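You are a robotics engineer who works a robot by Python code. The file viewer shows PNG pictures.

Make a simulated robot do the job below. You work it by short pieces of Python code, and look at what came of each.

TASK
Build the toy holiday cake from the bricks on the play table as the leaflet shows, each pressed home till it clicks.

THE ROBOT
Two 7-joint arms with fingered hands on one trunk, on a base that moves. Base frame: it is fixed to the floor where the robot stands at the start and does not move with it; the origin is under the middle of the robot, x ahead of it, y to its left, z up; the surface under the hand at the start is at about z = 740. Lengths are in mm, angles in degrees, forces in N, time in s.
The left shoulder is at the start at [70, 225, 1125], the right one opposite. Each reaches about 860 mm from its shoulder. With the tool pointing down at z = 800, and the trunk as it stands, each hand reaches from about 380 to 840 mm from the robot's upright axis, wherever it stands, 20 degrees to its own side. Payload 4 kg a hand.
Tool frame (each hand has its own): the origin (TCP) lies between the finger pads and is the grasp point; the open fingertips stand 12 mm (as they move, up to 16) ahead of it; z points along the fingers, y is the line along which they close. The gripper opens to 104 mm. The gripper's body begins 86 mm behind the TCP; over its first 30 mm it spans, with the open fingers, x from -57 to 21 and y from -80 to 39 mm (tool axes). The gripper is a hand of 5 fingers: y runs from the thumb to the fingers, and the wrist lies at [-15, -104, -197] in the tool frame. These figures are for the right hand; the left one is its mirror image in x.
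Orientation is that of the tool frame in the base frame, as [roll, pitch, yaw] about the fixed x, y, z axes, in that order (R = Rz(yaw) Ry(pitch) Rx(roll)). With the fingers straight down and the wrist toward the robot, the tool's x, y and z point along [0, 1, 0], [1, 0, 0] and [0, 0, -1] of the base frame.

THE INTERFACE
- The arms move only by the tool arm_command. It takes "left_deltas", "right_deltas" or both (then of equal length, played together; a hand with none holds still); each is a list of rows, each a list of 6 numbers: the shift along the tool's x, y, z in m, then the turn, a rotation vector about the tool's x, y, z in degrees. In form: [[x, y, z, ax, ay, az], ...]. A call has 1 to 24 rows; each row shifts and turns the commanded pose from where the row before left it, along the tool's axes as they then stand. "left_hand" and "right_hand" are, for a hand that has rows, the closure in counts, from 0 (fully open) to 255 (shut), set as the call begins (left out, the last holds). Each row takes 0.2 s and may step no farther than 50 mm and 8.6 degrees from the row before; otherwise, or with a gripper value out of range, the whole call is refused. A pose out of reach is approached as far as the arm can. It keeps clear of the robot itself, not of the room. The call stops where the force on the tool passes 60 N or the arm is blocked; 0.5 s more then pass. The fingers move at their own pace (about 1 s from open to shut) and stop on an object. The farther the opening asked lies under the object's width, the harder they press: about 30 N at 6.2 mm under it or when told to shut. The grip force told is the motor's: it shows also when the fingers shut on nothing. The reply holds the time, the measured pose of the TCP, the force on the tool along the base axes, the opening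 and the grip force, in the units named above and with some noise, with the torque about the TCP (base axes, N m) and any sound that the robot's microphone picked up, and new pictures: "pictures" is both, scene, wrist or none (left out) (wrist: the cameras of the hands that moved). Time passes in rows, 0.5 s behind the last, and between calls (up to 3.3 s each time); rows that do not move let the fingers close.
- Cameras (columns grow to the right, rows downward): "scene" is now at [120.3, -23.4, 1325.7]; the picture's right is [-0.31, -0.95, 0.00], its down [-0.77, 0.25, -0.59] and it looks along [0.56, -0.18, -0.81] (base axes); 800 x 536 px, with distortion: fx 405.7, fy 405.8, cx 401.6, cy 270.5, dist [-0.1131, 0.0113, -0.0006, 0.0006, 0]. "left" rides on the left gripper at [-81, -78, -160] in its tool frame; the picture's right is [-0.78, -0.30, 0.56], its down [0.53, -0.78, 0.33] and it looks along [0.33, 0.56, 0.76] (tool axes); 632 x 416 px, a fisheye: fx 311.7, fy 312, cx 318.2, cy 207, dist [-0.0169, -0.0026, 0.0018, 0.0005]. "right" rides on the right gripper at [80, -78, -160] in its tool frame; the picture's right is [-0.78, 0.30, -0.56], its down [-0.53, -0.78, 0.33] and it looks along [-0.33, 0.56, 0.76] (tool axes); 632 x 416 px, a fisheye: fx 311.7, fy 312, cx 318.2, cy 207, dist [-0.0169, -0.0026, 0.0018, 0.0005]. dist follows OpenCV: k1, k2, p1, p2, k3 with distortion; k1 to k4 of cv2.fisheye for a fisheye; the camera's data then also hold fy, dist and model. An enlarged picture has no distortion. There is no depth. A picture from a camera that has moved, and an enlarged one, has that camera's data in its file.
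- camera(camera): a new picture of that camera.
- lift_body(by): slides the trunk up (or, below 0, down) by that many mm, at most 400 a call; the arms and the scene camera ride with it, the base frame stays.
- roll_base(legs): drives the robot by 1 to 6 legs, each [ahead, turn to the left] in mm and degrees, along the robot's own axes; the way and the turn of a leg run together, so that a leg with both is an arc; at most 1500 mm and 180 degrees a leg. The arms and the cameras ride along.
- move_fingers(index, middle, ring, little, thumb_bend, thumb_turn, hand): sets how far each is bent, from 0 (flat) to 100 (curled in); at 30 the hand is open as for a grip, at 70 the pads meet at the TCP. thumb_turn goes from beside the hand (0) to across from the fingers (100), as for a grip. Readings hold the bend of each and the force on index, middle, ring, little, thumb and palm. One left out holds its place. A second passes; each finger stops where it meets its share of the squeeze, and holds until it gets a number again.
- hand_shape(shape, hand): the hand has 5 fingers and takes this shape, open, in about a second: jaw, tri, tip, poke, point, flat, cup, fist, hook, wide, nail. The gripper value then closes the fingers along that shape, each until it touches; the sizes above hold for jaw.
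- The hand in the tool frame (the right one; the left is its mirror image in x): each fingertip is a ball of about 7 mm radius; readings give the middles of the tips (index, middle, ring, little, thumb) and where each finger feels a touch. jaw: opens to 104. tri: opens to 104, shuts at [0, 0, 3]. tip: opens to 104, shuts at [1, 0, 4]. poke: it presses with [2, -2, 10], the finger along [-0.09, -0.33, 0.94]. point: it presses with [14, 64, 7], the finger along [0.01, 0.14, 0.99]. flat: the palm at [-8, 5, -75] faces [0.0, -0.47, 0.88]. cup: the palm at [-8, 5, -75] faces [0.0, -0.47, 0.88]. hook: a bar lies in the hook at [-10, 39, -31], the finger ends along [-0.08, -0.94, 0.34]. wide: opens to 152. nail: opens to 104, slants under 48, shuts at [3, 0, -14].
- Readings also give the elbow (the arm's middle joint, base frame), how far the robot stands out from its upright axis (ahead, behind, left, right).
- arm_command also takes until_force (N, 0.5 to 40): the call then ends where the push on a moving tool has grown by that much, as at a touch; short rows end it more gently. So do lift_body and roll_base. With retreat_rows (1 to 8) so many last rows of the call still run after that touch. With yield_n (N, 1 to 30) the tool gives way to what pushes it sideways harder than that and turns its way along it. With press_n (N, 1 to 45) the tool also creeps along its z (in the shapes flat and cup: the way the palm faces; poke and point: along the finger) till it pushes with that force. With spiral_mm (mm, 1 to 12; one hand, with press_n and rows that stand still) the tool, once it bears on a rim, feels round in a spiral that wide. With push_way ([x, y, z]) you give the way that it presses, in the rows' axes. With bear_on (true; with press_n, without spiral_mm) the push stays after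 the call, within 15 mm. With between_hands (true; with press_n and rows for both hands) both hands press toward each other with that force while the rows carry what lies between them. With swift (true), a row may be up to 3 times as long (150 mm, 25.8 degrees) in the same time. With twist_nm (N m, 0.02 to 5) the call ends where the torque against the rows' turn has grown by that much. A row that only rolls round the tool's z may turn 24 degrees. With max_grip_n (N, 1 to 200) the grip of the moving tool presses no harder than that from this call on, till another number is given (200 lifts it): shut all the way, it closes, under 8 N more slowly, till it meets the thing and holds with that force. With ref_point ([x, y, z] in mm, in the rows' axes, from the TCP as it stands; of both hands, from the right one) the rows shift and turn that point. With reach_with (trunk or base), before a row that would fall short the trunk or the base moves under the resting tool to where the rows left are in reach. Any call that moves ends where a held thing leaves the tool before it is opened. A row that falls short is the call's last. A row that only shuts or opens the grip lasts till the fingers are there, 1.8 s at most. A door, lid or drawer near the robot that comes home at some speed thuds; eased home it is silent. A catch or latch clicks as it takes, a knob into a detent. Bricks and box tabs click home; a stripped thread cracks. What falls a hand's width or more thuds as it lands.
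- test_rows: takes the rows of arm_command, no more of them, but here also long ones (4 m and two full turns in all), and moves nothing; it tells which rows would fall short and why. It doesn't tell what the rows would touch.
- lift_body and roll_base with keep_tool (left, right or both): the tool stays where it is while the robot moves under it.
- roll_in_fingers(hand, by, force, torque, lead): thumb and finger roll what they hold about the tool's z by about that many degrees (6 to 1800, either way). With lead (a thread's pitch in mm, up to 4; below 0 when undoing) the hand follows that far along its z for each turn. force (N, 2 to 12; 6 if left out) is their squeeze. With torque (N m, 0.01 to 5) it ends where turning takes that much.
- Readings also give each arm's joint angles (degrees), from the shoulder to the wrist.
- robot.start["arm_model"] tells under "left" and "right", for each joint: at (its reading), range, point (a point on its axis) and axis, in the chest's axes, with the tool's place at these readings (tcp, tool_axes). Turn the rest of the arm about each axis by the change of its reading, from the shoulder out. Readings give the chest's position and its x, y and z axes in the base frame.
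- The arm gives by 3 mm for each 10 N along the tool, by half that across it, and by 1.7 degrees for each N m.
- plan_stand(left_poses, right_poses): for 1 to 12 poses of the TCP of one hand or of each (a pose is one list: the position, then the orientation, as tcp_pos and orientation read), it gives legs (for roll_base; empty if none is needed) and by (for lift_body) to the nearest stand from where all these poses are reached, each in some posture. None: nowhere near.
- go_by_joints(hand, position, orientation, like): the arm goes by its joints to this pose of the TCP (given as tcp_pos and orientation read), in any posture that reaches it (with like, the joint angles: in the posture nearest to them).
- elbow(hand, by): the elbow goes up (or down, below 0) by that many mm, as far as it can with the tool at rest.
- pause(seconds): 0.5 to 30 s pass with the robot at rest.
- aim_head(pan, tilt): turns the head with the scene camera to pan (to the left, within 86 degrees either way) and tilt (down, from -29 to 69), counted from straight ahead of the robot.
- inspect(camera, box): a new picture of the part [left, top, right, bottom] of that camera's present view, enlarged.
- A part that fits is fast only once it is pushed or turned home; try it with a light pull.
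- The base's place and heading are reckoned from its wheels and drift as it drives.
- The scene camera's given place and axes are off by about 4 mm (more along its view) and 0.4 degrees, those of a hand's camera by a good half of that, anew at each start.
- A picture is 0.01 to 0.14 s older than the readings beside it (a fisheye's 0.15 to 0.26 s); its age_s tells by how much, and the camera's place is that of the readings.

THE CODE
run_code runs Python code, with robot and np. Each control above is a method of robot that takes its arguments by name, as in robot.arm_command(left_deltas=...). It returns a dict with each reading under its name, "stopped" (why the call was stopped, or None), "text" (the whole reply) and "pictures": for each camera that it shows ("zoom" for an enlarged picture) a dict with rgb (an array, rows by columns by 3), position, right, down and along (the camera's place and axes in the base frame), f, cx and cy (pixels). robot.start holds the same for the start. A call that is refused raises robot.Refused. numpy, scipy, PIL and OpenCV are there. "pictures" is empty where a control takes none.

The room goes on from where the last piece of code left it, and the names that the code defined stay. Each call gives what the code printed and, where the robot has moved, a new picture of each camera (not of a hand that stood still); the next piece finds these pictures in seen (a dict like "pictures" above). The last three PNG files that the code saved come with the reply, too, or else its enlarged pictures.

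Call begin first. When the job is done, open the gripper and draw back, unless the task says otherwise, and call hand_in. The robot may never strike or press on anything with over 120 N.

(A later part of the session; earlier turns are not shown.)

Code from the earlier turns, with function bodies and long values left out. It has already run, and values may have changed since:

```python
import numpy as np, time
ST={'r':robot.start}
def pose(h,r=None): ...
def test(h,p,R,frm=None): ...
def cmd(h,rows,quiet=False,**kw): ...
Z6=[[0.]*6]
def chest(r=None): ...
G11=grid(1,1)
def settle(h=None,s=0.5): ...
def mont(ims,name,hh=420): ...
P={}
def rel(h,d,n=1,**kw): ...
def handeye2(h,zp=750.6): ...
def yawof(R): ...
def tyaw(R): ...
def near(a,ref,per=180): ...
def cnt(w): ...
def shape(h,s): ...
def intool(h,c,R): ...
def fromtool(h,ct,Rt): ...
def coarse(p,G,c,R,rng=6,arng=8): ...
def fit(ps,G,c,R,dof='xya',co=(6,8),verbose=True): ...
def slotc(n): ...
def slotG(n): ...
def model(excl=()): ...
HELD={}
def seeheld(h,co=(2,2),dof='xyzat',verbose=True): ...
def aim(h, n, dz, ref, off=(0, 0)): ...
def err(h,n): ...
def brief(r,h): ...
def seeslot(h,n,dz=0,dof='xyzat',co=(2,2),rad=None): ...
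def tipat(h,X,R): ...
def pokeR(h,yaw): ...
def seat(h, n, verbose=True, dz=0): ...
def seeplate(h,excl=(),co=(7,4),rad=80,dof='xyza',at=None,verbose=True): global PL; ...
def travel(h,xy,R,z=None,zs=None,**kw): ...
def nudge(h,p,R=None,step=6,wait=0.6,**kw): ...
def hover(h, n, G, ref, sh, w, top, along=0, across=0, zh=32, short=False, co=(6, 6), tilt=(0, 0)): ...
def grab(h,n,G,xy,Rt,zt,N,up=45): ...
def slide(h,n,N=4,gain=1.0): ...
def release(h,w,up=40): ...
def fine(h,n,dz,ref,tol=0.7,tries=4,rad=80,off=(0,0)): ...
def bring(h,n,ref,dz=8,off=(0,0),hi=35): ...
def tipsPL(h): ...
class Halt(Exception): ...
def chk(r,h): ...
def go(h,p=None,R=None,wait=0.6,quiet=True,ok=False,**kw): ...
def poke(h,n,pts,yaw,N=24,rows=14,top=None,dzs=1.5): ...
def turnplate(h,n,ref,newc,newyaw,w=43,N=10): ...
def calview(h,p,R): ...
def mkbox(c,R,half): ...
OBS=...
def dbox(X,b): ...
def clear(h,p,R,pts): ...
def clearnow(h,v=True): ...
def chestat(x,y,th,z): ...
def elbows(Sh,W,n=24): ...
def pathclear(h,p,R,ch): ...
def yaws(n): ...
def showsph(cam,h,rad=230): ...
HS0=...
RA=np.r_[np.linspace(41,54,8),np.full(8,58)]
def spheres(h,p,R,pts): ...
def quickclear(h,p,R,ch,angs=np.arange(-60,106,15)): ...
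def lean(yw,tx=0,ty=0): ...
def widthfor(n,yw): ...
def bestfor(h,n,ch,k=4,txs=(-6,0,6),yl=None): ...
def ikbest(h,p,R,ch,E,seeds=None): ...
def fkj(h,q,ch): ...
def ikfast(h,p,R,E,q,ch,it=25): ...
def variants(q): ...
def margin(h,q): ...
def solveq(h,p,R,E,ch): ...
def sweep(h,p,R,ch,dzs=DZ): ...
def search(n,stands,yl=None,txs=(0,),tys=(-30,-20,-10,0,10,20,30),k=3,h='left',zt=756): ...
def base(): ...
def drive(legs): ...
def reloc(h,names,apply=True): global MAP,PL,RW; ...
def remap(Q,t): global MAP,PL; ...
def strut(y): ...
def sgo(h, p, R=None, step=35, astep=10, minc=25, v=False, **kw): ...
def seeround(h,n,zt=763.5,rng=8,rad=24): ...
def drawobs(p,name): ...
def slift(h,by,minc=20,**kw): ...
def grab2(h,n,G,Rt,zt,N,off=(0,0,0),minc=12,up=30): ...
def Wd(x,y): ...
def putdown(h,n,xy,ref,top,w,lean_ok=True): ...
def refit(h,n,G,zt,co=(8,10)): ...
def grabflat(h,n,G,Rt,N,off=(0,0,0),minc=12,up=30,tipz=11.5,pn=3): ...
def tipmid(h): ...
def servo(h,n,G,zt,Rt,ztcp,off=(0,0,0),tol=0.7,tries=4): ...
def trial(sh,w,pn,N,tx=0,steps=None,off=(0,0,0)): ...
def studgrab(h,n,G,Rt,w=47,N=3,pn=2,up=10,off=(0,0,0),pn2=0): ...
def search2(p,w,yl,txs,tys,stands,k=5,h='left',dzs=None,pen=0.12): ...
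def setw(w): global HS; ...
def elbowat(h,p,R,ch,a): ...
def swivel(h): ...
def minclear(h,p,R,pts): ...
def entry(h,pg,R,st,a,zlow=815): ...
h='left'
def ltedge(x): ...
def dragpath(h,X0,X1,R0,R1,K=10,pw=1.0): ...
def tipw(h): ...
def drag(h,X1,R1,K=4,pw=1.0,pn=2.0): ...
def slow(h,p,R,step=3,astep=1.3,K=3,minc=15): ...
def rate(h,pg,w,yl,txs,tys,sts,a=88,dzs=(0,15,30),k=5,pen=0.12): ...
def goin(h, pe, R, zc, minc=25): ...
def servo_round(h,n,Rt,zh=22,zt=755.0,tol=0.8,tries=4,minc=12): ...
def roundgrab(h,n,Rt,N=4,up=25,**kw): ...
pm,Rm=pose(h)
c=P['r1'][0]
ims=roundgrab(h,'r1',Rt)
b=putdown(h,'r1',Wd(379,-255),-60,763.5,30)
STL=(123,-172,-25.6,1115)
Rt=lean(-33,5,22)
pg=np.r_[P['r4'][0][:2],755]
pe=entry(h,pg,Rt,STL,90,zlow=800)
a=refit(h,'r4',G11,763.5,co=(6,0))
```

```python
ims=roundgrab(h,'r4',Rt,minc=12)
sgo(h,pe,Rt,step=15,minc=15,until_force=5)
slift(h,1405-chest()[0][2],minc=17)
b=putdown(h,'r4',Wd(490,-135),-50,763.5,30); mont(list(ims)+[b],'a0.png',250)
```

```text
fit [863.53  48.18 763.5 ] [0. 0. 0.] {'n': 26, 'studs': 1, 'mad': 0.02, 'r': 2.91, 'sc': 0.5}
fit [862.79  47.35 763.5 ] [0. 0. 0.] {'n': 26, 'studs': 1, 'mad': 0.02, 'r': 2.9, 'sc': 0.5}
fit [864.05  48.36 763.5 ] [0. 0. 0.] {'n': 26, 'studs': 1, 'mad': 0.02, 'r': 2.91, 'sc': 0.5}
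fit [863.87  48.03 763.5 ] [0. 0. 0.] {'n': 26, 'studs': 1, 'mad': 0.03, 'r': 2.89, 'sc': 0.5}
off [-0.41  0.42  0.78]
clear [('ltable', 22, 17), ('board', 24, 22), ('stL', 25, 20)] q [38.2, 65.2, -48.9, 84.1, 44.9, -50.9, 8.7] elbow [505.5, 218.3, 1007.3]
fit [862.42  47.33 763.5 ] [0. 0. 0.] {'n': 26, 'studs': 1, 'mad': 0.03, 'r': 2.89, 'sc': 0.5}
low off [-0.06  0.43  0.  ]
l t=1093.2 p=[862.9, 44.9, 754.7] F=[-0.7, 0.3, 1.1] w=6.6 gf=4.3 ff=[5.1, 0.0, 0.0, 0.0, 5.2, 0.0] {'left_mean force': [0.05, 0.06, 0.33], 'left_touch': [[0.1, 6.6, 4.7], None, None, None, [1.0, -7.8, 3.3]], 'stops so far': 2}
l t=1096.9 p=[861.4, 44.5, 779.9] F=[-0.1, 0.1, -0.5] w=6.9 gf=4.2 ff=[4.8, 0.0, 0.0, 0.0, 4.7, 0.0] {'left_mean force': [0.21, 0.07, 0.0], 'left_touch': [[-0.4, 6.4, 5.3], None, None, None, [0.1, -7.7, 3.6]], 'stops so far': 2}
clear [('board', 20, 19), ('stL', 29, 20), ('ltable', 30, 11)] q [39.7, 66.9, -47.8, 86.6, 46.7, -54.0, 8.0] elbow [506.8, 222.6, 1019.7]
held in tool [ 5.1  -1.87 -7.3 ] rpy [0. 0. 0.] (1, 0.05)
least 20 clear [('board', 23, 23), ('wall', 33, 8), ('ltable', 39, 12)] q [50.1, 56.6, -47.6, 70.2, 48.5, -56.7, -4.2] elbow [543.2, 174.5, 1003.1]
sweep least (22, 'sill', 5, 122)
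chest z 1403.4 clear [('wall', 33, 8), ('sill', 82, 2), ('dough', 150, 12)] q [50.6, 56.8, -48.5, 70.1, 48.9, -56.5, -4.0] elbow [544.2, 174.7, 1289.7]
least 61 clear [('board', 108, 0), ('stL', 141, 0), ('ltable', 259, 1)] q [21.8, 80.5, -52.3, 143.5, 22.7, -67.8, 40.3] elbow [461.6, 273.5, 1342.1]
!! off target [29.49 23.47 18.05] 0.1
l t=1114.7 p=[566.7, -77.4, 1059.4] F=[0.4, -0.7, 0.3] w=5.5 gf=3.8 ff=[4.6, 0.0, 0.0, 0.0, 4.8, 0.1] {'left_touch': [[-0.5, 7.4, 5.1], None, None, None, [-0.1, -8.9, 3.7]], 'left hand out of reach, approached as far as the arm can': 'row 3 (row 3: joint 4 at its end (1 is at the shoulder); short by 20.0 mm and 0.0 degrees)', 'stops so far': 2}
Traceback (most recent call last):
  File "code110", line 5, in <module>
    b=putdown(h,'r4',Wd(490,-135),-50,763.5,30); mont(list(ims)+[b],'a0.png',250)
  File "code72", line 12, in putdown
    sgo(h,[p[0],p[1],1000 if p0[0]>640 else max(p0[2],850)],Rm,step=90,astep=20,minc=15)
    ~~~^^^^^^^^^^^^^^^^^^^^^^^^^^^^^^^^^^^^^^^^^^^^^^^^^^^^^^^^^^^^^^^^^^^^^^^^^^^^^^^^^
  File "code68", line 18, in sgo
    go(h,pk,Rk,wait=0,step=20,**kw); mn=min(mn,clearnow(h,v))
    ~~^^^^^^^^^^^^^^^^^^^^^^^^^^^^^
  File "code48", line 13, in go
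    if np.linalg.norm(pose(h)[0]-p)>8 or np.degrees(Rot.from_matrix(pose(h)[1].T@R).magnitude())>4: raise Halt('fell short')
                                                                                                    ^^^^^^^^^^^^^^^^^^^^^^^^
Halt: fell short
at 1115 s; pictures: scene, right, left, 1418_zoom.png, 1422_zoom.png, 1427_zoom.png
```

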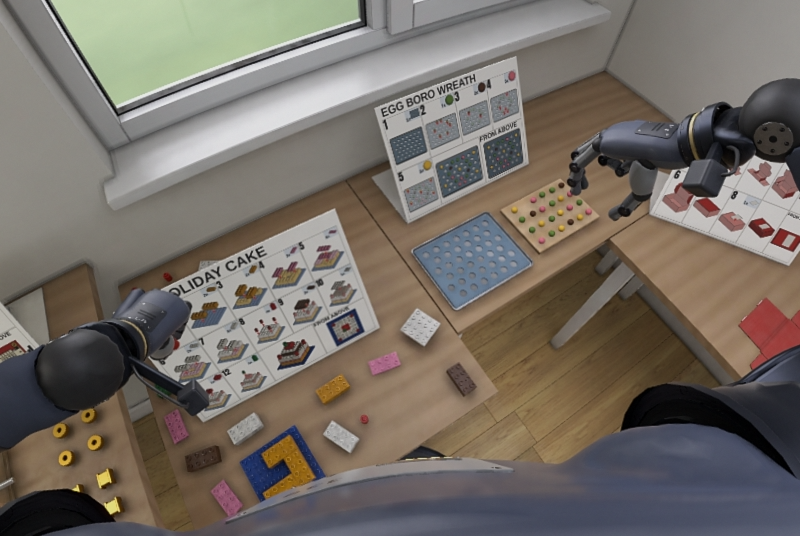

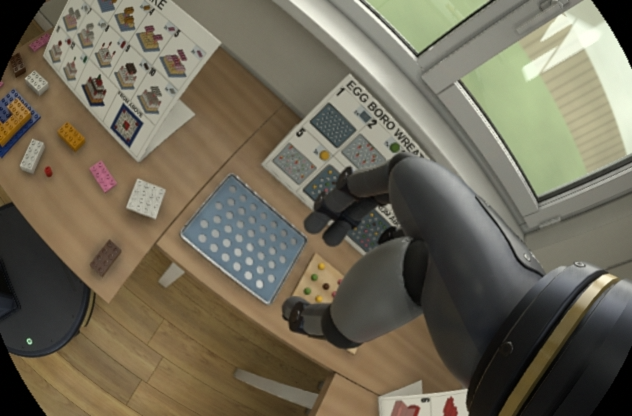

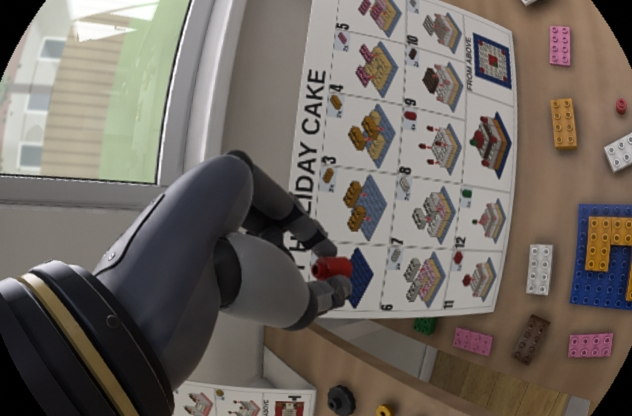

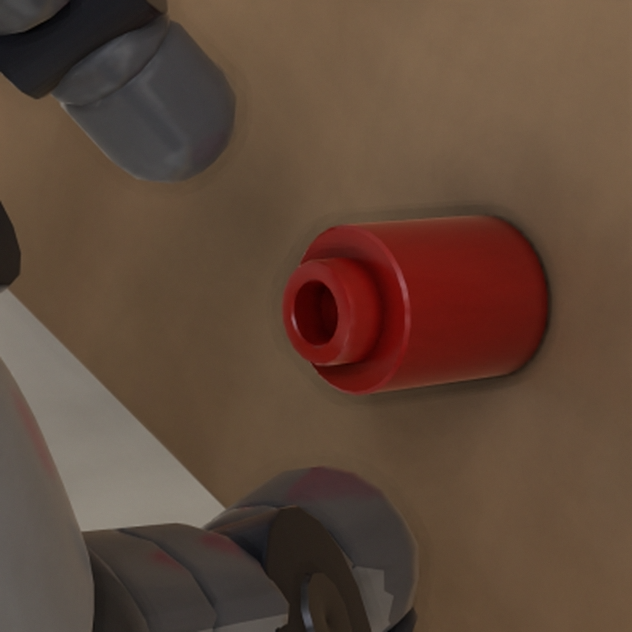

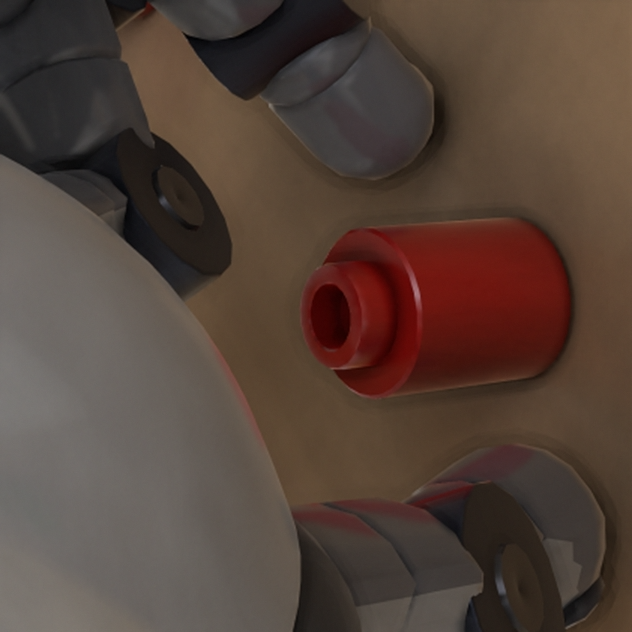

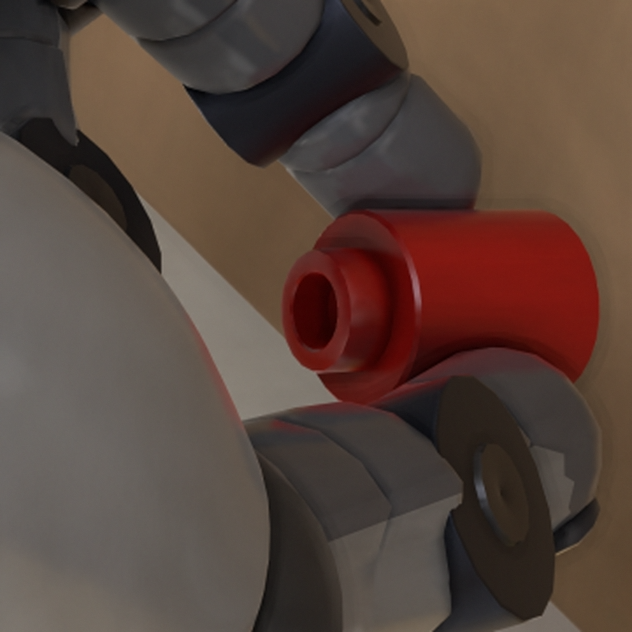

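```python
import inspect, types
h='left'; setw(6); clearnow(h); print(pose(h), chest())
Rm=pose(h)[1]
print(test(h,[530,-150,950],Rm)['text'][:600])
```

```text
clear [('board', 122, 0), ('stL', 130, 0), ('stR', 247, 3)] q [21.9, 73.0, -58.2, 143.9, 14.7, -74.1, 42.4] elbow [466.8, 256.8, 1301.6]
(array([ 566.7,  -77.4, 1059.4]), array([[ 0.73,  0.64,  0.24],
       [ 0.57, -0.76,  0.3 ],
       [ 0.37, -0.08, -0.93]])) (array([ 124.2, -172.2, 1401.9]), array([[ 0.9 ,  0.43, -0.  ],
       [-0.43,  0.9 ,  0.  ],
       [ 0.  , -0.  ,  1.  ]]))
every row is in reach
left fingertips at the last pose, as now bent (base frame): [[537.0, -160.0, 943.0], [520.0, -161.0, 1003.0], [530.0, -152.0, 1016.0], [536.0, -145.0, 1026.0], [521.0, -140.0, 947.0]]
at 1115 s; pictures: scene
```

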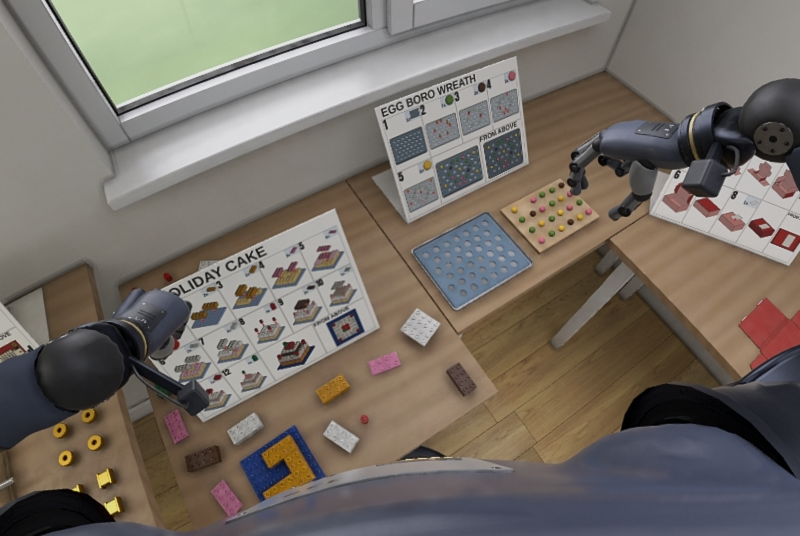

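```python
sgo(h,[530,-150,950],Rm,step=60)
sgo(h,[500,-140,880],Rm,step=60)
a=putdown(h,'r4',Wd(490,-135),-50,763.5,30); print(P['r4'][0]); mont([a],'m.png')
```

```text
least 95 clear [('board', 98, 0), ('stL', 104, 1), ('stR', 139, 3)] q [15.1, 50.1, -67.3, 128.7, -5.4, -77.8, 43.4] elbow [450.1, 189.0, 1186.8]
least 87 clear [('board', 87, 0), ('stL', 99, 11), ('stR', 144, 4)] q [9.2, 46.9, -71.4, 118.3, -15.8, -69.7, 49.9] elbow [425.3, 187.2, 1167.0]
least 98 clear [('board', 98, 0), ('stL', 112, 11), ('stR', 151, 4)] q [7.8, 45.4, -72.2, 118.8, -18.1, -71.8, 50.1] elbow [415.7, 183.0, 1160.1]
least 61 clear [('board', 61, 0), ('stL', 124, 11), ('stR', 157, 6)] q [6.7, 39.5, -74.7, 101.7, -24.4, -61.9, 57.1] elbow [403.4, 160.7, 1137.9]
held in tool [ 6.01 -1.78 -6.94] rpy [ -0.02  -0.21 -16.97] (1, 0.05)
l t=1128.8 p=[483.9, -146.0, 754.6] F=[0.5, 0.5, 0.5] w=6.7 gf=3.9 ff=[5.2, 0.0, 0.0, 0.0, 5.0, 0.0] STOP=stopped in row 12 (left hand): the force on the tool changed by as much as was asked; the  {'left_touch': [[-0.3, 7.5, 5.3], None, None, None, [0.4, -7.8, 2.7]], 'stops so far': 2}
put at [ 485.5  -143.26  763.4 ]
fit [ 483.44 -142.79  763.5 ] [0. 0. 0.] {'n': 26, 'studs': 1, 'mad': 0.01, 'r': 2.92, 'sc': 0.5}
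[ 483.44 -142.79  763.5 ]
at 1133 s; pictures: scene, left, m.png
```

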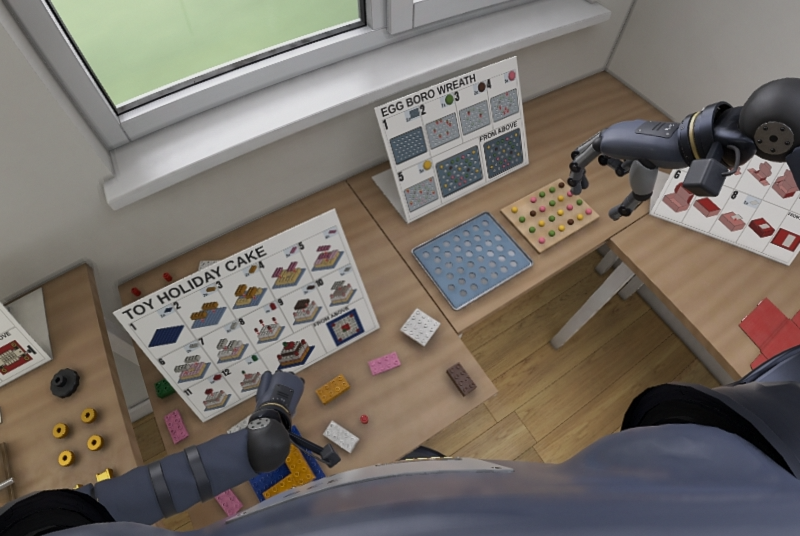

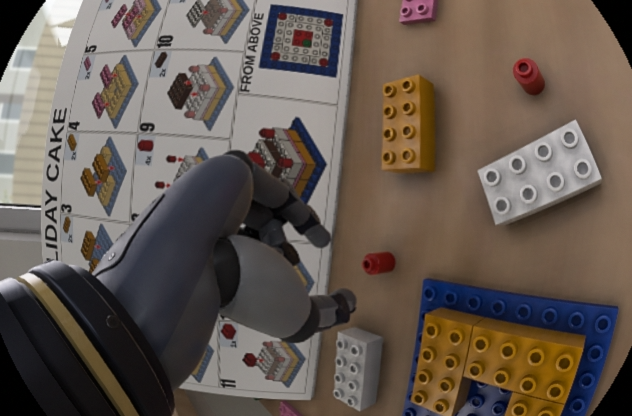

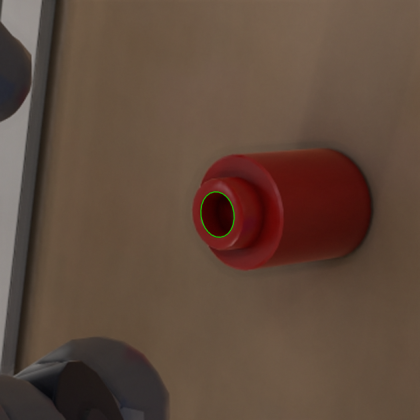

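```python
b=base(); print(b, swivel(h))
pg=np.r_[P['r3'][0][:2],752]
sts=[(b[0]+2,b[1]-1,b[2],z) for z in (1080,1110,1140,1170)]
res=rate(h,pg,28,[-20,-30,-40,-50,-60,-70,-80],(0,),(15,20,25,30,35),sts,k=10)
print('r2')
pg2=np.r_[P['r2'][0][:2],752]
res=rate(h,pg2,28,[-50,-60,-70,-80,-90,-100],(0,),(15,20,25,30,35),sts,k=10)
print({k:(v[0],v[2]) for k,v in OBS.items()})
print(HS0, RA)
```

```text
[ 122.3 -171.3  -25.6] 126.0
   ((np.float64(124.3), np.float64(-172.3), np.float64(-25.6), 1080), -40, 0, 35, (26.0, 'ltable', 17))
   ((np.float64(124.3), np.float64(-172.3), np.float64(-25.6), 1110), -40, 0, 35, (26.0, 'ltable', 17))
   ((np.float64(124.3), np.float64(-172.3), np.float64(-25.6), 1140), -40, 0, 35, (26.0, 'ltable', 17))
   ((np.float64(124.3), np.float64(-172.3), np.float64(-25.6), 1080), -30, 0, 30, (23.8, 'wall', 9))
   ((np.float64(124.3), np.float64(-172.3), np.float64(-25.6), 1110), -30, 0, 25, (22.2, 'wall', 9))
   ((np.float64(124.3), np.float64(-172.3), np.float64(-25.6), 1140), -30, 0, 25, (22.2, 'wall', 9))
   ((np.float64(124.3), np.float64(-172.3), np.float64(-25.6), 1170), -30, 0, 25, (22.2, 'wall', 9))
   ((np.float64(124.3), np.float64(-172.3), np.float64(-25.6), 1170), -40, 0, 35, (23.4, 'board', 23))
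   ((np.float64(124.3), np.float64(-172.3), np.float64(-25.6), 1080), -20, 0, 25, (17.8, 'wall', 3))
   ((np.float64(124.3), np.float64(-172.3), np.float64(-25.6), 1110), -20, 0, 25, (17.8, 'wall', 3))
r2
   ((np.float64(124.3), np.float64(-172.3), np.float64(-25.6), 1110), -80, 0, 35, (38.0, 'lstuff', 24))
   ((np.float64(124.3), np.float64(-172.3), np.float64(-25.6), 1140), -80, 0, 35, (37.9, 'board', 24))
   ((np.float64(124.3), np.float64(-172.3), np.float64(-25.6), 1080), -80, 0, 30, (34.3, 'wall', 11))
   ((np.float64(124.3), np.float64(-172.3), np.float64(-25.6), 1170), -80, 0, 30, (33.2, 'board', 24))
   ((np.float64(124.3), np.float64(-172.3), np.float64(-25.6), 1080), -70, 0, 30, (32.5, 'board', 23))
   ((np.float64(124.3), np.float64(-172.3), np.float64(-25.6), 1110), -70, 0, 30, (30.3, 'board', 24))
   ((np.float64(124.3), np.float64(-172.3), np.float64(-25.6), 1080), -90, 0, 25, (29.7, 'ltable', 20))
   ((np.float64(124.3), np.float64(-172.3), np.float64(-25.6), 1110), -90, 0, 25, (29.7, 'ltable', 20))
   ((np.float64(124.3), np.float64(-172.3), np.float64(-25.6), 1140), -90, 0, 30, (29.8, 'ltable', 20))
   ((np.float64(124.3), np.float64(-172.3), np.float64(-25.6), 1140), -70, 0, 25, (27.0, 'wall', 11))
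{'board': (array([ 617.84, -196.05,  875.  ]), array([  4. , 211. , 153.4])), 'wall': (array([1190.79,  -74.27,  900.  ]), array([ 200., 2000.,  900.])), 'sill': (array([ 947.71, -761.7 , 1014.  ]), array([ 60., 700.,  16.])), 'ltable': (array([683.29, 607.02, 845.  ]), array([345., 500.,  16.])), 'lstuff': (array([636.86, 439.78, 875.  ]), array([290., 290.,  18.])), 'lstuff2': (array([607.11, 592.14, 910.  ]), array([250., 300.,  55.])), 'dough': (array([890.26, 415.15, 990.  ]), array([ 90., 212., 135.])), 'egg': (array([ 779.67, -838.96,  880.  ]), array([ 90., 215., 140.])), 'stL': (array([677.3 , -74.93, 830.72]), array([ 30.,   5., 108.])), 'stR': (array([ 655.64, -319.76,  830.72]), array([ 30.,   5., 108.]))}
[[   0.   30.    4.    8.]
 [   0.  -30.    3.   10.]
 [   3.   36.  -16.    9.]
 [   6.   40.  -42.   11.]
 [   8.   33.  -65.   12.]
 [  10.   25.  -88.   14.]
 [ -10.   25.  -88.   14.]
 [ -28.   23.  -90.   14.]
 [ -45.   19.  -94.   13.]
 [ -10.   30.  -42.   11.]
 [ -28.   20.  -46.   11.]
 [ -44.   14.  -56.   11.]
 [   0.  -42.  -20.   12.]
 [   2.  -48.  -43.   14.]
 [   3.  -44.  -75.   22.]
 [   0.  -15. -105.   24.]
 [ -35.  -15. -105.   23.]
 [ -15.  -55. -128.   38.]
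 [ -15.  -78. -160.   36.]
 [ -15. -104. -197.   42.]
 [  83.  -84. -168.   27.]
 [  40.  -85. -168.   18.]] [41.   42.86 44.71 46.57 48.43 50.29 52.14 54.   58.   58.   58.   58.   58.   58.   58.   58.  ]
at 1133 s; pictures: none, as the robot has not moved
```

```python
st=(b[0]+2,b[1]-1,b[2],1120)
setw(28)
for R_ in [lean(-35,0,30),lean(-40,0,35),lean(-35,5,30),lean(-30,0,25)]:
    print(minclear(h,pg,R_,elbowat(h,pg,R_,chestat(*st),88)), end=' '); pe=entry(h,pg,R_,st,88)
```

```text
(np.float64(24.8), 'ltable', 17) (np.float64(75.7), 0, 0, (np.float64(24.5), 'ltable', 1), (np.float64(25.6), 'ltable', 12))
(np.float64(26.0), 'ltable', 17) (np.float64(70.8), 0, 0, (np.float64(22.8), 'ltable', 1), (np.float64(24.0), 'ltable', 12))
(np.float64(22.9), 'wall', 11) (np.float64(68.69999999999999), 0, 0, (np.float64(22.9), 'wall', 11), (np.float64(22.9), 'wall', 11))
(np.float64(22.2), 'wall', 9) (np.float64(71.0), -20, 0, (np.float64(27.6), 'board', 23), (np.float64(22.2), 'wall', 9))
at 1133 s; pictures: none, as the robot has not moved
```

```python
Rt=lean(-35,0,30); pe=np.array([pg[0]-6,pg[1]-3,815])
cmd(h,Z6,grip=cnt(28),quiet=True)
pm,Rm=pose(h)
go(h,[pm[0]-10,pm[1],900],Rm,step=25,wait=0)
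sgo(h,[520,-130,1000],lean(-42,0,10),step=90,astep=20)
sgo(h,[640,-80,1100],lean(-38,0,15),step=90,astep=15)
sgo(h,[pe[0],pe[1],1090],Rt,step=60); print('swivel',swivel(h), chest()[0])
```

```text
!! off target [ 4.9 -3.1 -1.7] 0.3
l t=1137.1 p=[524.9, -133.1, 998.3] F=[-0.5, 0.8, 0.6] w=29.5 gf=0.1 ff=[0.0, 0.1, 0.0, 0.0, 0.1, 0.0] {'stops so far': 2}
least 116 clear [('board', 116, 0), ('stL', 116, 0), ('stR', 175, 2)] q [10.5, 60.4, -58.6, 138.4, 0.5, -72.5, 56.0] elbow [441.9, 233.9, 1232.3]
least 85 clear [('board', 85, 0), ('stL', 146, 0), ('stR', 260, 0)] q [25.6, 73.7, -45.0, 135.6, 30.4, -71.1, 45.0] elbow [471.1, 256.2, 1312.4]
least 32 clear [('wall', 32, 9), ('sill', 95, 2), ('dough', 138, 1)] q [46.1, 58.5, -46.1, 74.6, 38.7, -50.8, -0.8] elbow [531.8, 187.1, 1283.6]
swivel 106.0 [ 125.3 -172.9 1404.2]
at 1147 s; pictures: scene, left
```

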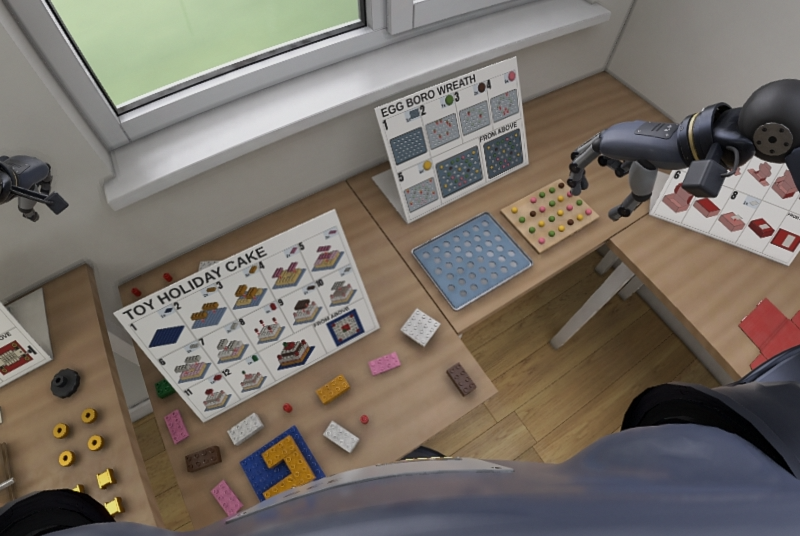

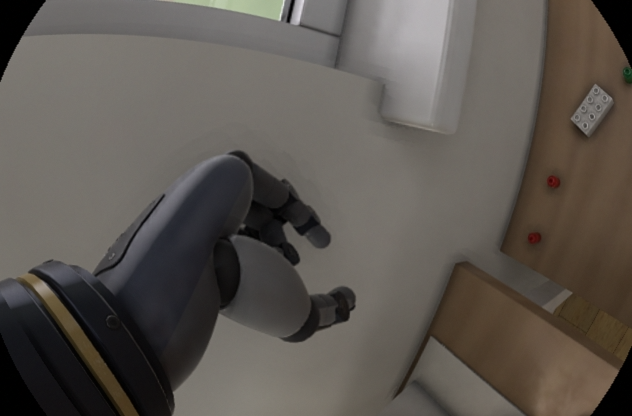

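```python
p,R=pose(h); ch=chest()
for a_ in (70,80,88,95,106):
    pts=elbowat(h,p,R,ch,a_); print(a_,min(minclear(h,p+[0,0,dz],R,pts+[0,0,dz]) for dz in range(0,-290,-20)), pts[3])
print(pose('right')[0])
```

```text
70 (np.float64(24.1), 'board', 23) [ 560.78  182.63 1392.25]
80 (np.float64(24.1), 'board', 23) [ 552.73  190.2  1363.31]
88 (np.float64(23.8), 'board', 23) [ 546.33  192.43 1339.45]
95 (np.float64(23.4), 'board', 23) [ 540.87  191.55 1318.47]
106 (np.float64(21.2), 'board', 23) [ 532.73  184.87 1286.07]
[ 343.3 -643.6 1197.5]
at 1147 s; pictures: none, as the robot has not moved
```

```python
slift(h,-170,minc=18,until_force=8)
robot.camera(camera='scene');
```

```text
sweep least (28, 'sill', 5, -170)
chest z 1234.3 clear [('sill', 28, 5), ('wall', 31, 9), ('board', 44, 20)] q [46.6, 58.8, -47.1, 74.6, 39.0, -50.4, -0.3] elbow [531.5, 184.0, 1117.4]
at 1159 s; pictures: scene, right, left
```

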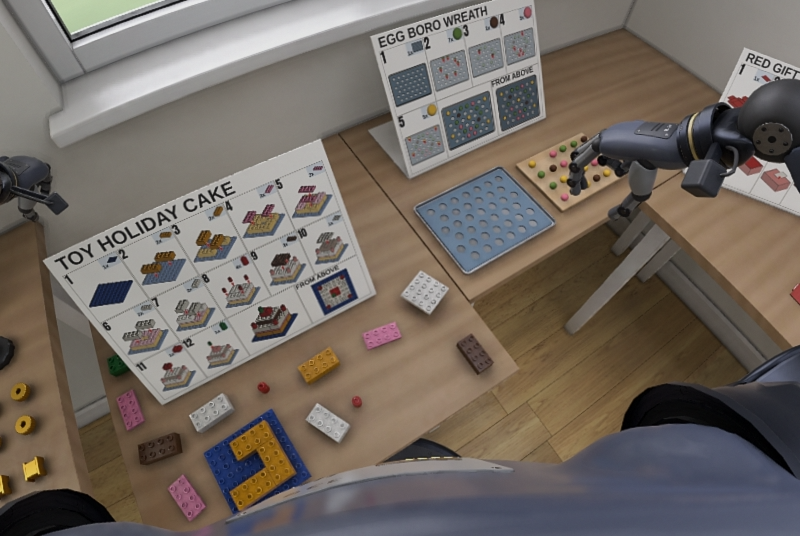

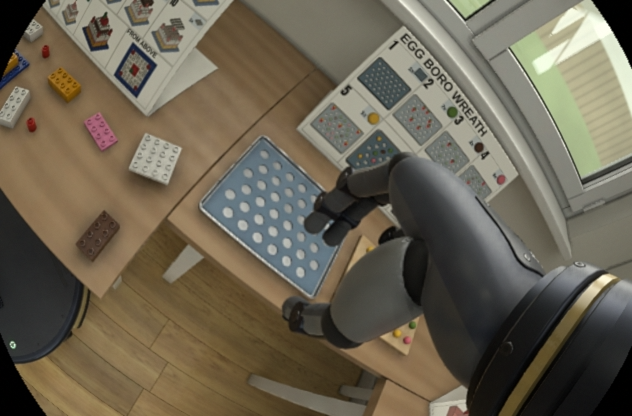

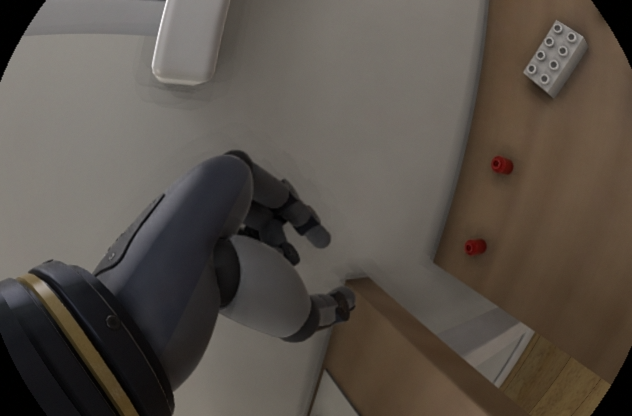

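```python
slift(h,-105,minc=18,until_force=8)
a=seeround(h,'r3'); b_=seeround(h,'r2'); mont([a,b_],'m.png'); print(pose(h)[0])
```

```text
sweep least (21, 'board', 23, -94)
chest z 1129.0 clear [('board', 21, 23), ('ltable', 29, 12), ('wall', 31, 9)] q [46.9, 58.6, -47.5, 74.3, 39.0, -50.3, -0.3] elbow [534.7, 185.2, 1013.8]
r3 [941.71  41.34 763.5 ] fit [939.31  38.45 763.5 ] [0. 0. 0.] {'n': 26, 'studs': 1, 'mad': 0.02, 'r': 2.89, 'sc': 0.5}
r2 [933.92 -41.46 763.5 ] fit [931.53 -43.52 763.5 ] [0. 0. 0.] {'n': 26, 'studs': 1, 'mad': 0.02, 'r': 2.91, 'sc': 0.5}
[936.7  37.7 815.5]
at 1167 s; pictures: scene, right, left, m.png
```

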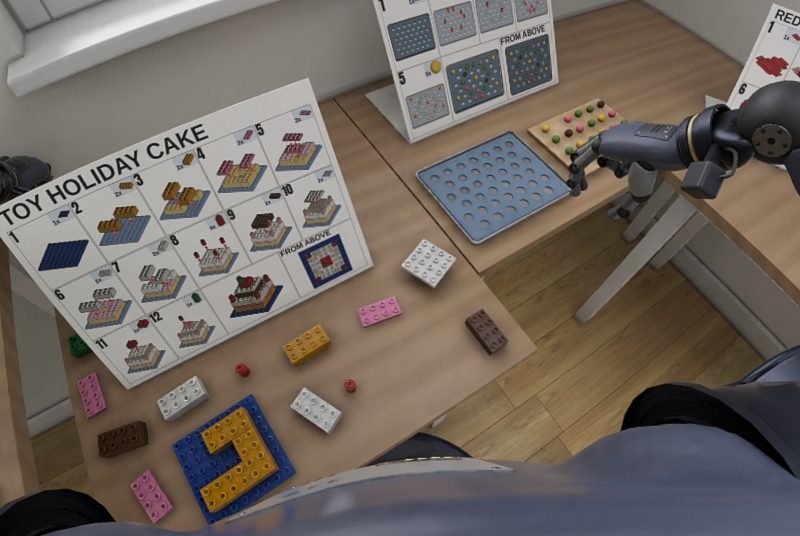

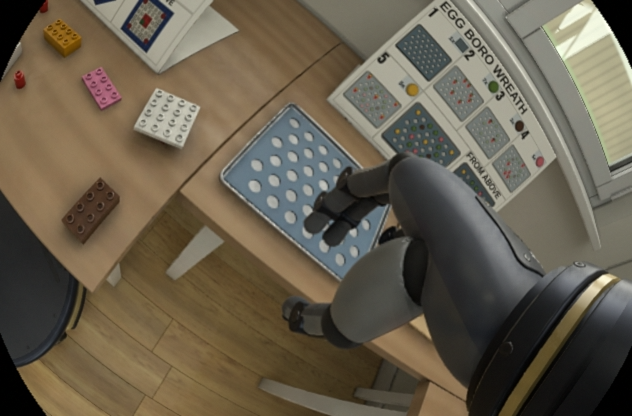

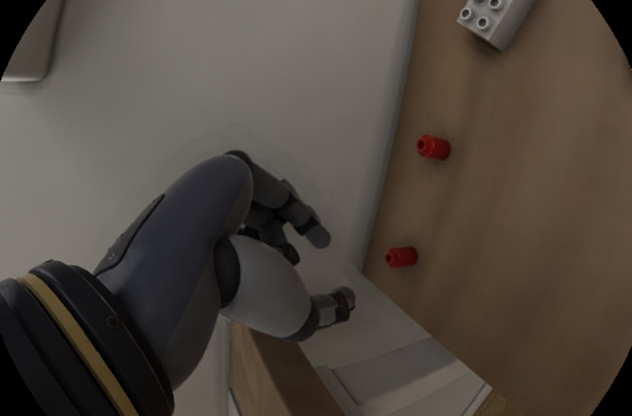

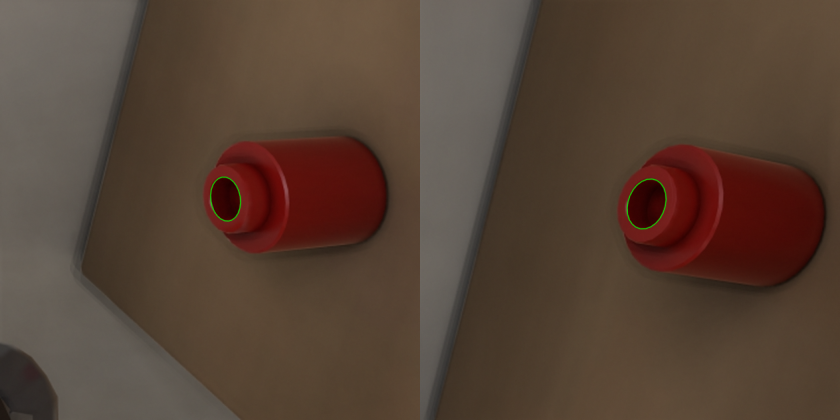

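```python
ims=roundgrab(h,'r3',Rt); mont(list(ims),'m.png')
```

```text
fit [939.35  38.43 763.5 ] [0. 0. 0.] {'n': 26, 'studs': 1, 'mad': 0.03, 'r': 2.89, 'sc': 0.5}
least 23 clear [('board', 26, 23), ('wall', 30, 9), ('ltable', 35, 17)] q [44.4, 55.8, -48.1, 69.7, 36.7, -45.9, 0.3] elbow [534.4, 176.3, 999.3]
fit [942.38  41.4  763.5 ] [0. 0. 0.] {'n': 26, 'studs': 1, 'mad': 0.03, 'r': 2.93, 'sc': 0.5}
fit [940.07  40.5  763.5 ] [0. 0. 0.] {'n': 26, 'studs': 1, 'mad': 0.03, 'r': 2.9, 'sc': 0.5}
fit [941.15  40.86 763.5 ] [0. 0. 0.] {'n': 26, 'studs': 1, 'mad': 0.01, 'r': 2.91, 'sc': 0.5}
off [ 1.26 -0.03 -1.08]
clear [('board', 27, 24), ('wall', 28, 9), ('ltable', 30, 17)] q [43.4, 54.0, -48.2, 66.9, 35.1, -43.5, 0.8] elbow [533.6, 163.3, 987.8]
fit [942.59  41.39 763.5 ] [0. 0. 0.] {'n': 26, 'studs': 1, 'mad': 0.05, 'r': 2.92, 'sc': 0.5}
low off [2.11 1.69 0.  ]
l t=1178.3 p=[942.6, 38.7, 755.5] F=[0.6, 0.2, -0.4] w=11.5 gf=4.0 ff=[3.7, 0.0, 0.0, 0.1, 3.8, 0.0] {'left_mean force': [-0.07, 0.0, 0.21], 'left_touch': [[-2.6, 8.1, 2.6], None, None, None, [-0.2, -6.0, 2.9]], 'stops so far': 2}
l t=1181.9 p=[941.1, 39.3, 780.0] F=[-0.2, 0.0, -0.1] w=11.5 gf=4.2 ff=[3.7, 0.0, 0.0, 0.0, 3.8, 0.0] {'left_mean force': [-0.06, -0.05, 0.04], 'left_touch': [[-1.7, 8.4, 2.3], None, None, None, [-0.7, -6.0, 2.9]], 'stops so far': 2}
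clear [('board', 26, 23), ('wall', 26, 9), ('ltable', 34, 13)] q [44.8, 55.6, -47.5, 69.2, 36.9, -46.2, -0.5] elbow [532.9, 174.6, 1000.1]
held in tool [ 3.85  1.57 -7.02] rpy [0. 0. 0.] (1, 0.06)
at 1182 s; pictures: scene, left, m.png
```

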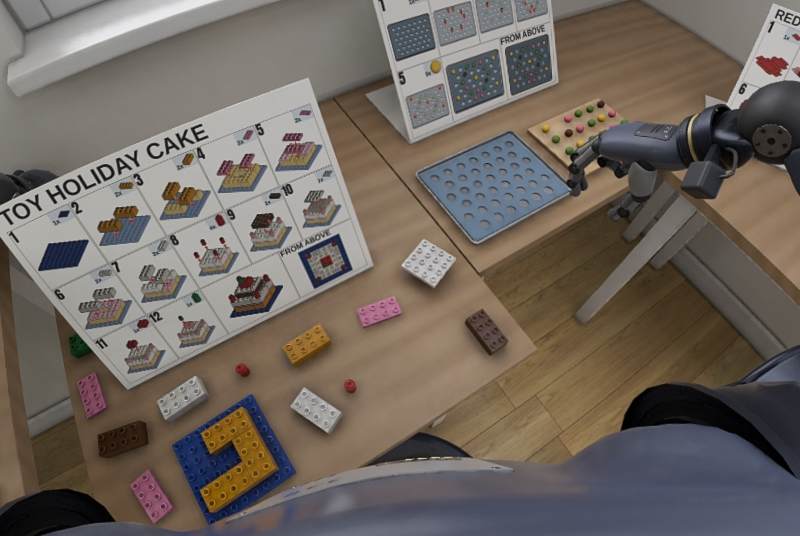

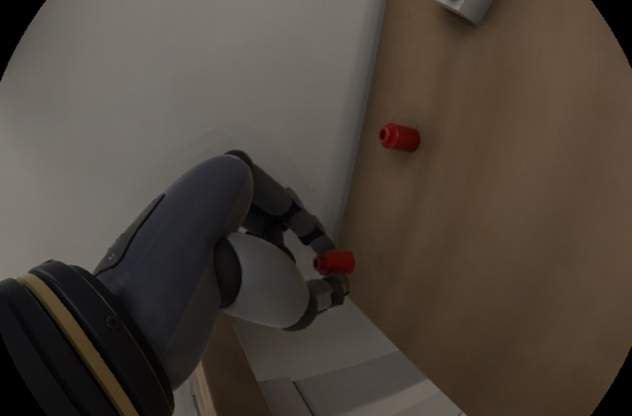

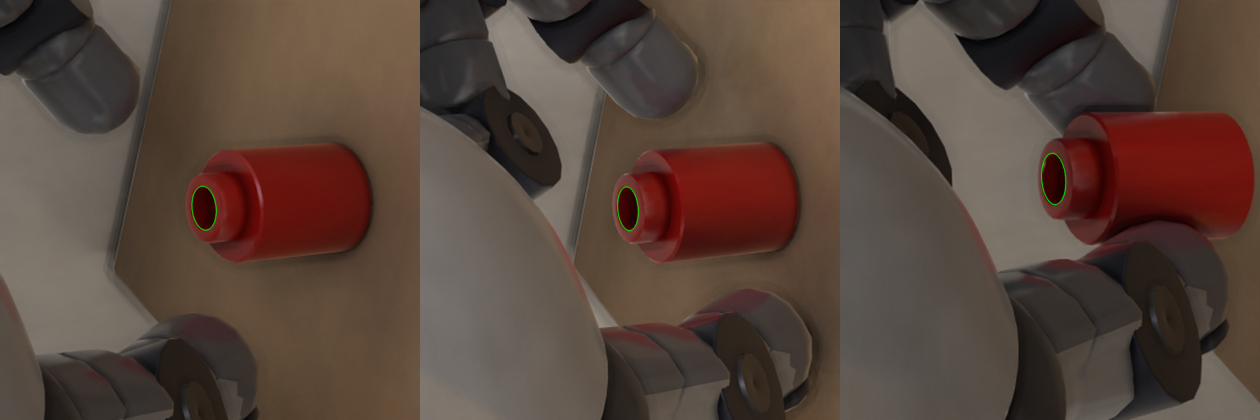

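```python
setw(10)
sgo(h,[936,37,815],Rt,step=20,minc=15)
slift(h,275,minc=15,until_force=8)
Rc=lean(-45,0,30)
sgo(h,[800,-40,1085],Rc,step=60)
Rc=lean(-60,0,30)
print(test(h,[600,-220,1070],Rc)['text'][:300])
```

```text
least 18 clear [('board', 18, 23), ('wall', 31, 9), ('ltable', 34, 12)] q [46.3, 58.0, -46.4, 74.5, 38.3, -51.2, -0.3] elbow [534.1, 184.5, 1008.5]
sweep least (17, 'board', 23, 10)
chest z 1398.7 clear [('wall', 31, 9), ('sill', 96, 2), ('dough', 146, 12)] q [47.6, 58.6, -47.8, 74.8, 39.0, -51.5, 0.0] elbow [532.0, 181.8, 1284.4]
least 80 clear [('board', 102, 1), ('sill', 128, 0), ('wall', 163, 11)] q [34.5, 67.9, -47.6, 109.0, 29.8, -58.6, 17.9] elbow [495.0, 230.4, 1294.3]
every row is in reach
left fingertips at the last pose, as now bent (base frame): [[609.0, -231.0, 1065.0], [582.0, -227.0, 1120.0], [589.0, -219.0, 1135.0], [595.0, -215.0, 1145.0], [596.0, -209.0, 1067.0]]
at 1205 s; pictures: scene, right, left
```

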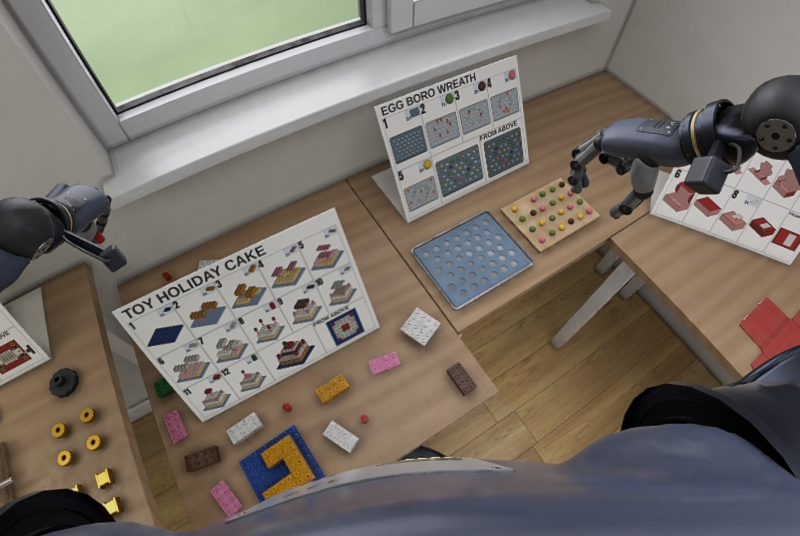

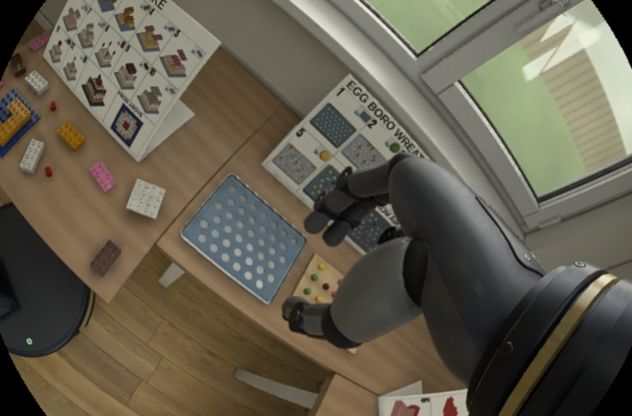

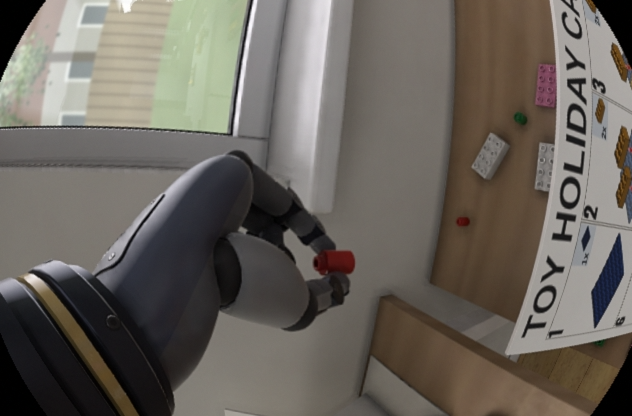

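```python
sgo(h,[600,-220,1070],Rc,step=70)
sgo(h,[530,-280,930],Rc,step=70)
a=putdown(h,'r3',np.array([498,-300.]),-60,763.5,30); print(P['r3'][0]); mont([a],'m.png')
```

```text
least 54 clear [('board', 88, 0), ('stR', 146, 0), ('stL', 184, 1)] q [32.2, 43.5, -61.4, 132.1, 6.4, -86.6, 24.9] elbow [507.7, 130.2, 1193.2]
least 48 clear [('stR', 48, 0), ('board', 73, 0), ('lstuff', 194, 29)] q [22.0, 28.0, -74.7, 111.0, -16.6, -78.1, 35.0] elbow [449.8, 76.8, 1124.2]
least 77 clear [('stR', 77, 0), ('board', 101, 0), ('lstuff', 190, 29)] q [20.2, 23.0, -76.5, 110.4, -20.2, -82.2, 35.1] elbow [430.3, 49.9, 1112.7]
least 36 clear [('board', 35, 0), ('stR', 79, 8), ('lstuff', 188, 29)] q [16.8, 17.8, -80.3, 83.6, -29.2, -63.9, 48.7] elbow [405.3, 33.7, 1095.4]
held in tool [ 3.54  1.66 -7.19] rpy [  0.26   0.03 -25.1 ] (1, 0.07)
l t=1224.3 p=[497.2, -298.2, 755.8] F=[0.6, 0.6, 1.2] w=11.5 gf=4.0 ff=[3.7, 0.1, 0.0, 0.0, 3.9, 0.0] STOP=stopped in row 13 (left hand): the force on the tool changed by as much as was asked; the  {'left_touch': [[-1.9, 9.2, 2.6], None, None, None, [-1.6, -6.0, 2.9]], 'stops so far': 2}
put at [ 497.54 -299.91  763.8 ]
fit [ 494.88 -300.41  763.5 ] [0. 0. 0.] {'n': 26, 'studs': 1, 'mad': 0.01, 'r': 2.92, 'sc': 0.5}
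[ 494.88 -300.41  763.5 ]
at 1228 s; pictures: scene, left, m.png
```

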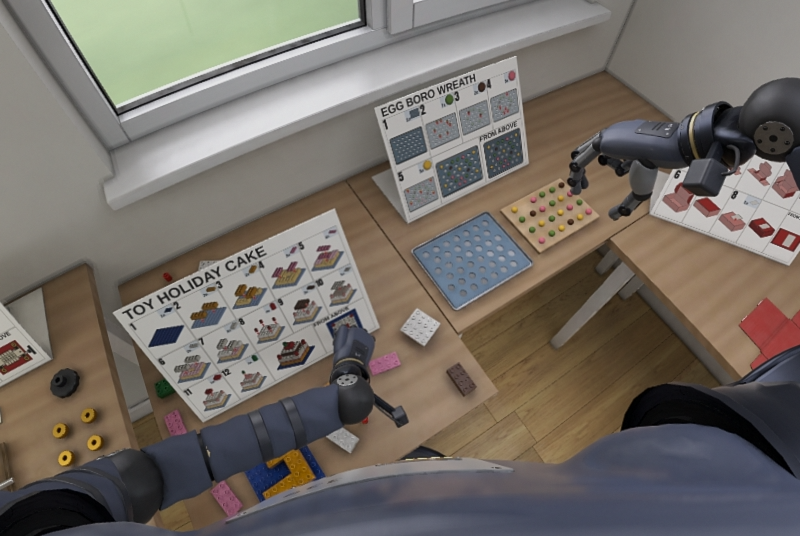

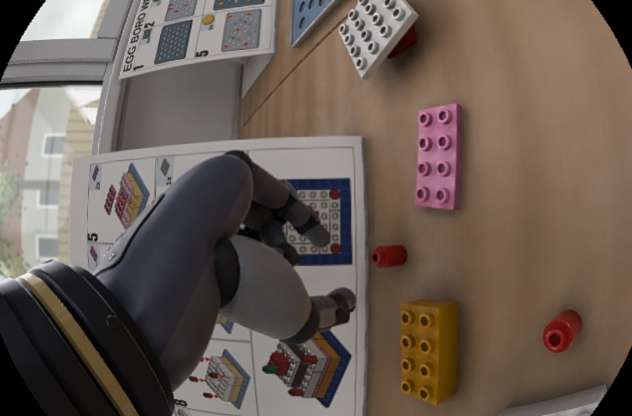

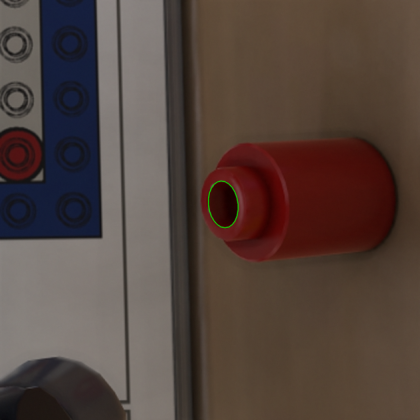

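```python
setw(28); pg=np.array([933.9,-41.5,752])
for st in [(b[0]+2,b[1]-1,b[2],z) for z in (1125,)]:
  for R_ in [lean(-80,0,35),lean(-80,0,30),lean(-75,0,30),lean(-70,0,30),lean(-60,0,25),lean(-50,0,20)]:
    for a_ in (88,105):
        pts=elbowat(h,pg,R_,chestat(*st),a_)
        if pts is None: print('none'); continue
        print(round(tyaw(R_)),a_,round(np.linalg.norm(pts[5]-pts[1])),minclear(h,pg,R_,pts), end=' '); pe=entry(h,pg,R_,st,a_)
```

```text
-80 88 571 (np.float64(39.0), 'ltable', 19) (np.float64(82.66393202250022), -20, 40, (np.float64(24.9), 'board', 20), (np.float64(40.4), 'wall', 11))
-80 105 571 (np.float64(26.4), 'lstuff', 26) (np.float64(82.66393202250022), -20, 40, (np.float64(24.9), 'board', 20), (np.float64(39.1), 'board', 24))
-80 88 582 (np.float64(34.3), 'wall', 11) (np.float64(85.26393202250021), -20, 40, (np.float64(27.5), 'sill', 9), (np.float64(34.3), 'wall', 11))
-80 105 582 (np.float64(34.3), 'wall', 11) (np.float64(85.26393202250021), -20, 40, (np.float64(27.5), 'sill', 9), (np.float64(34.3), 'wall', 11))
-75 88 575 (np.float64(33.4), 'wall', 11) (np.float64(81.79444872453601), -40, 60, (np.float64(25.4), 'ltable', 13), (np.float64(33.4), 'wall', 11))
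-75 105 575 (np.float64(33.4), 'board', 24) (np.float64(81.79444872453601), -40, 60, (np.float64(25.4), 'ltable', 13), (np.float64(33.4), 'wall', 11))
-70 88 568 (np.float64(28.3), 'board', 24) (np.float64(81.6), 0, 60, (np.float64(26.0), 'ltable', 13), (np.float64(29.3), 'board', 24))
-70 105 568 (np.float64(26.6), 'board', 24) (np.float64(77.2), 0, 60, (np.float64(26.0), 'ltable', 13), (np.float64(27.1), 'board', 24))
-60 88 569 (np.float64(18.7), 'board', 24) (np.float64(59.400000000000006), 0, 60, (np.float64(24.8), 'sill', 3), (np.float64(18.8), 'board', 24))
-60 105 569 (np.float64(17.5), 'board', 24) (np.float64(56.0), 0, 60, (np.float64(24.8), 'sill', 3), (np.float64(17.1), 'board', 24))
-50 88 572 (np.float64(11.8), 'board', 24) (np.float64(41.5), 0, 60, (np.float64(22.7), 'sill', 5), (np.float64(10.9), 'board', 24))
-50 105 572 (np.float64(11.2), 'board', 24) (np.float64(39.099999999999994), 0, 60, (np.float64(22.7), 'sill', 5), (np.float64(9.7), 'board', 24))
at 1228 s; pictures: none, as the robot has not moved
```

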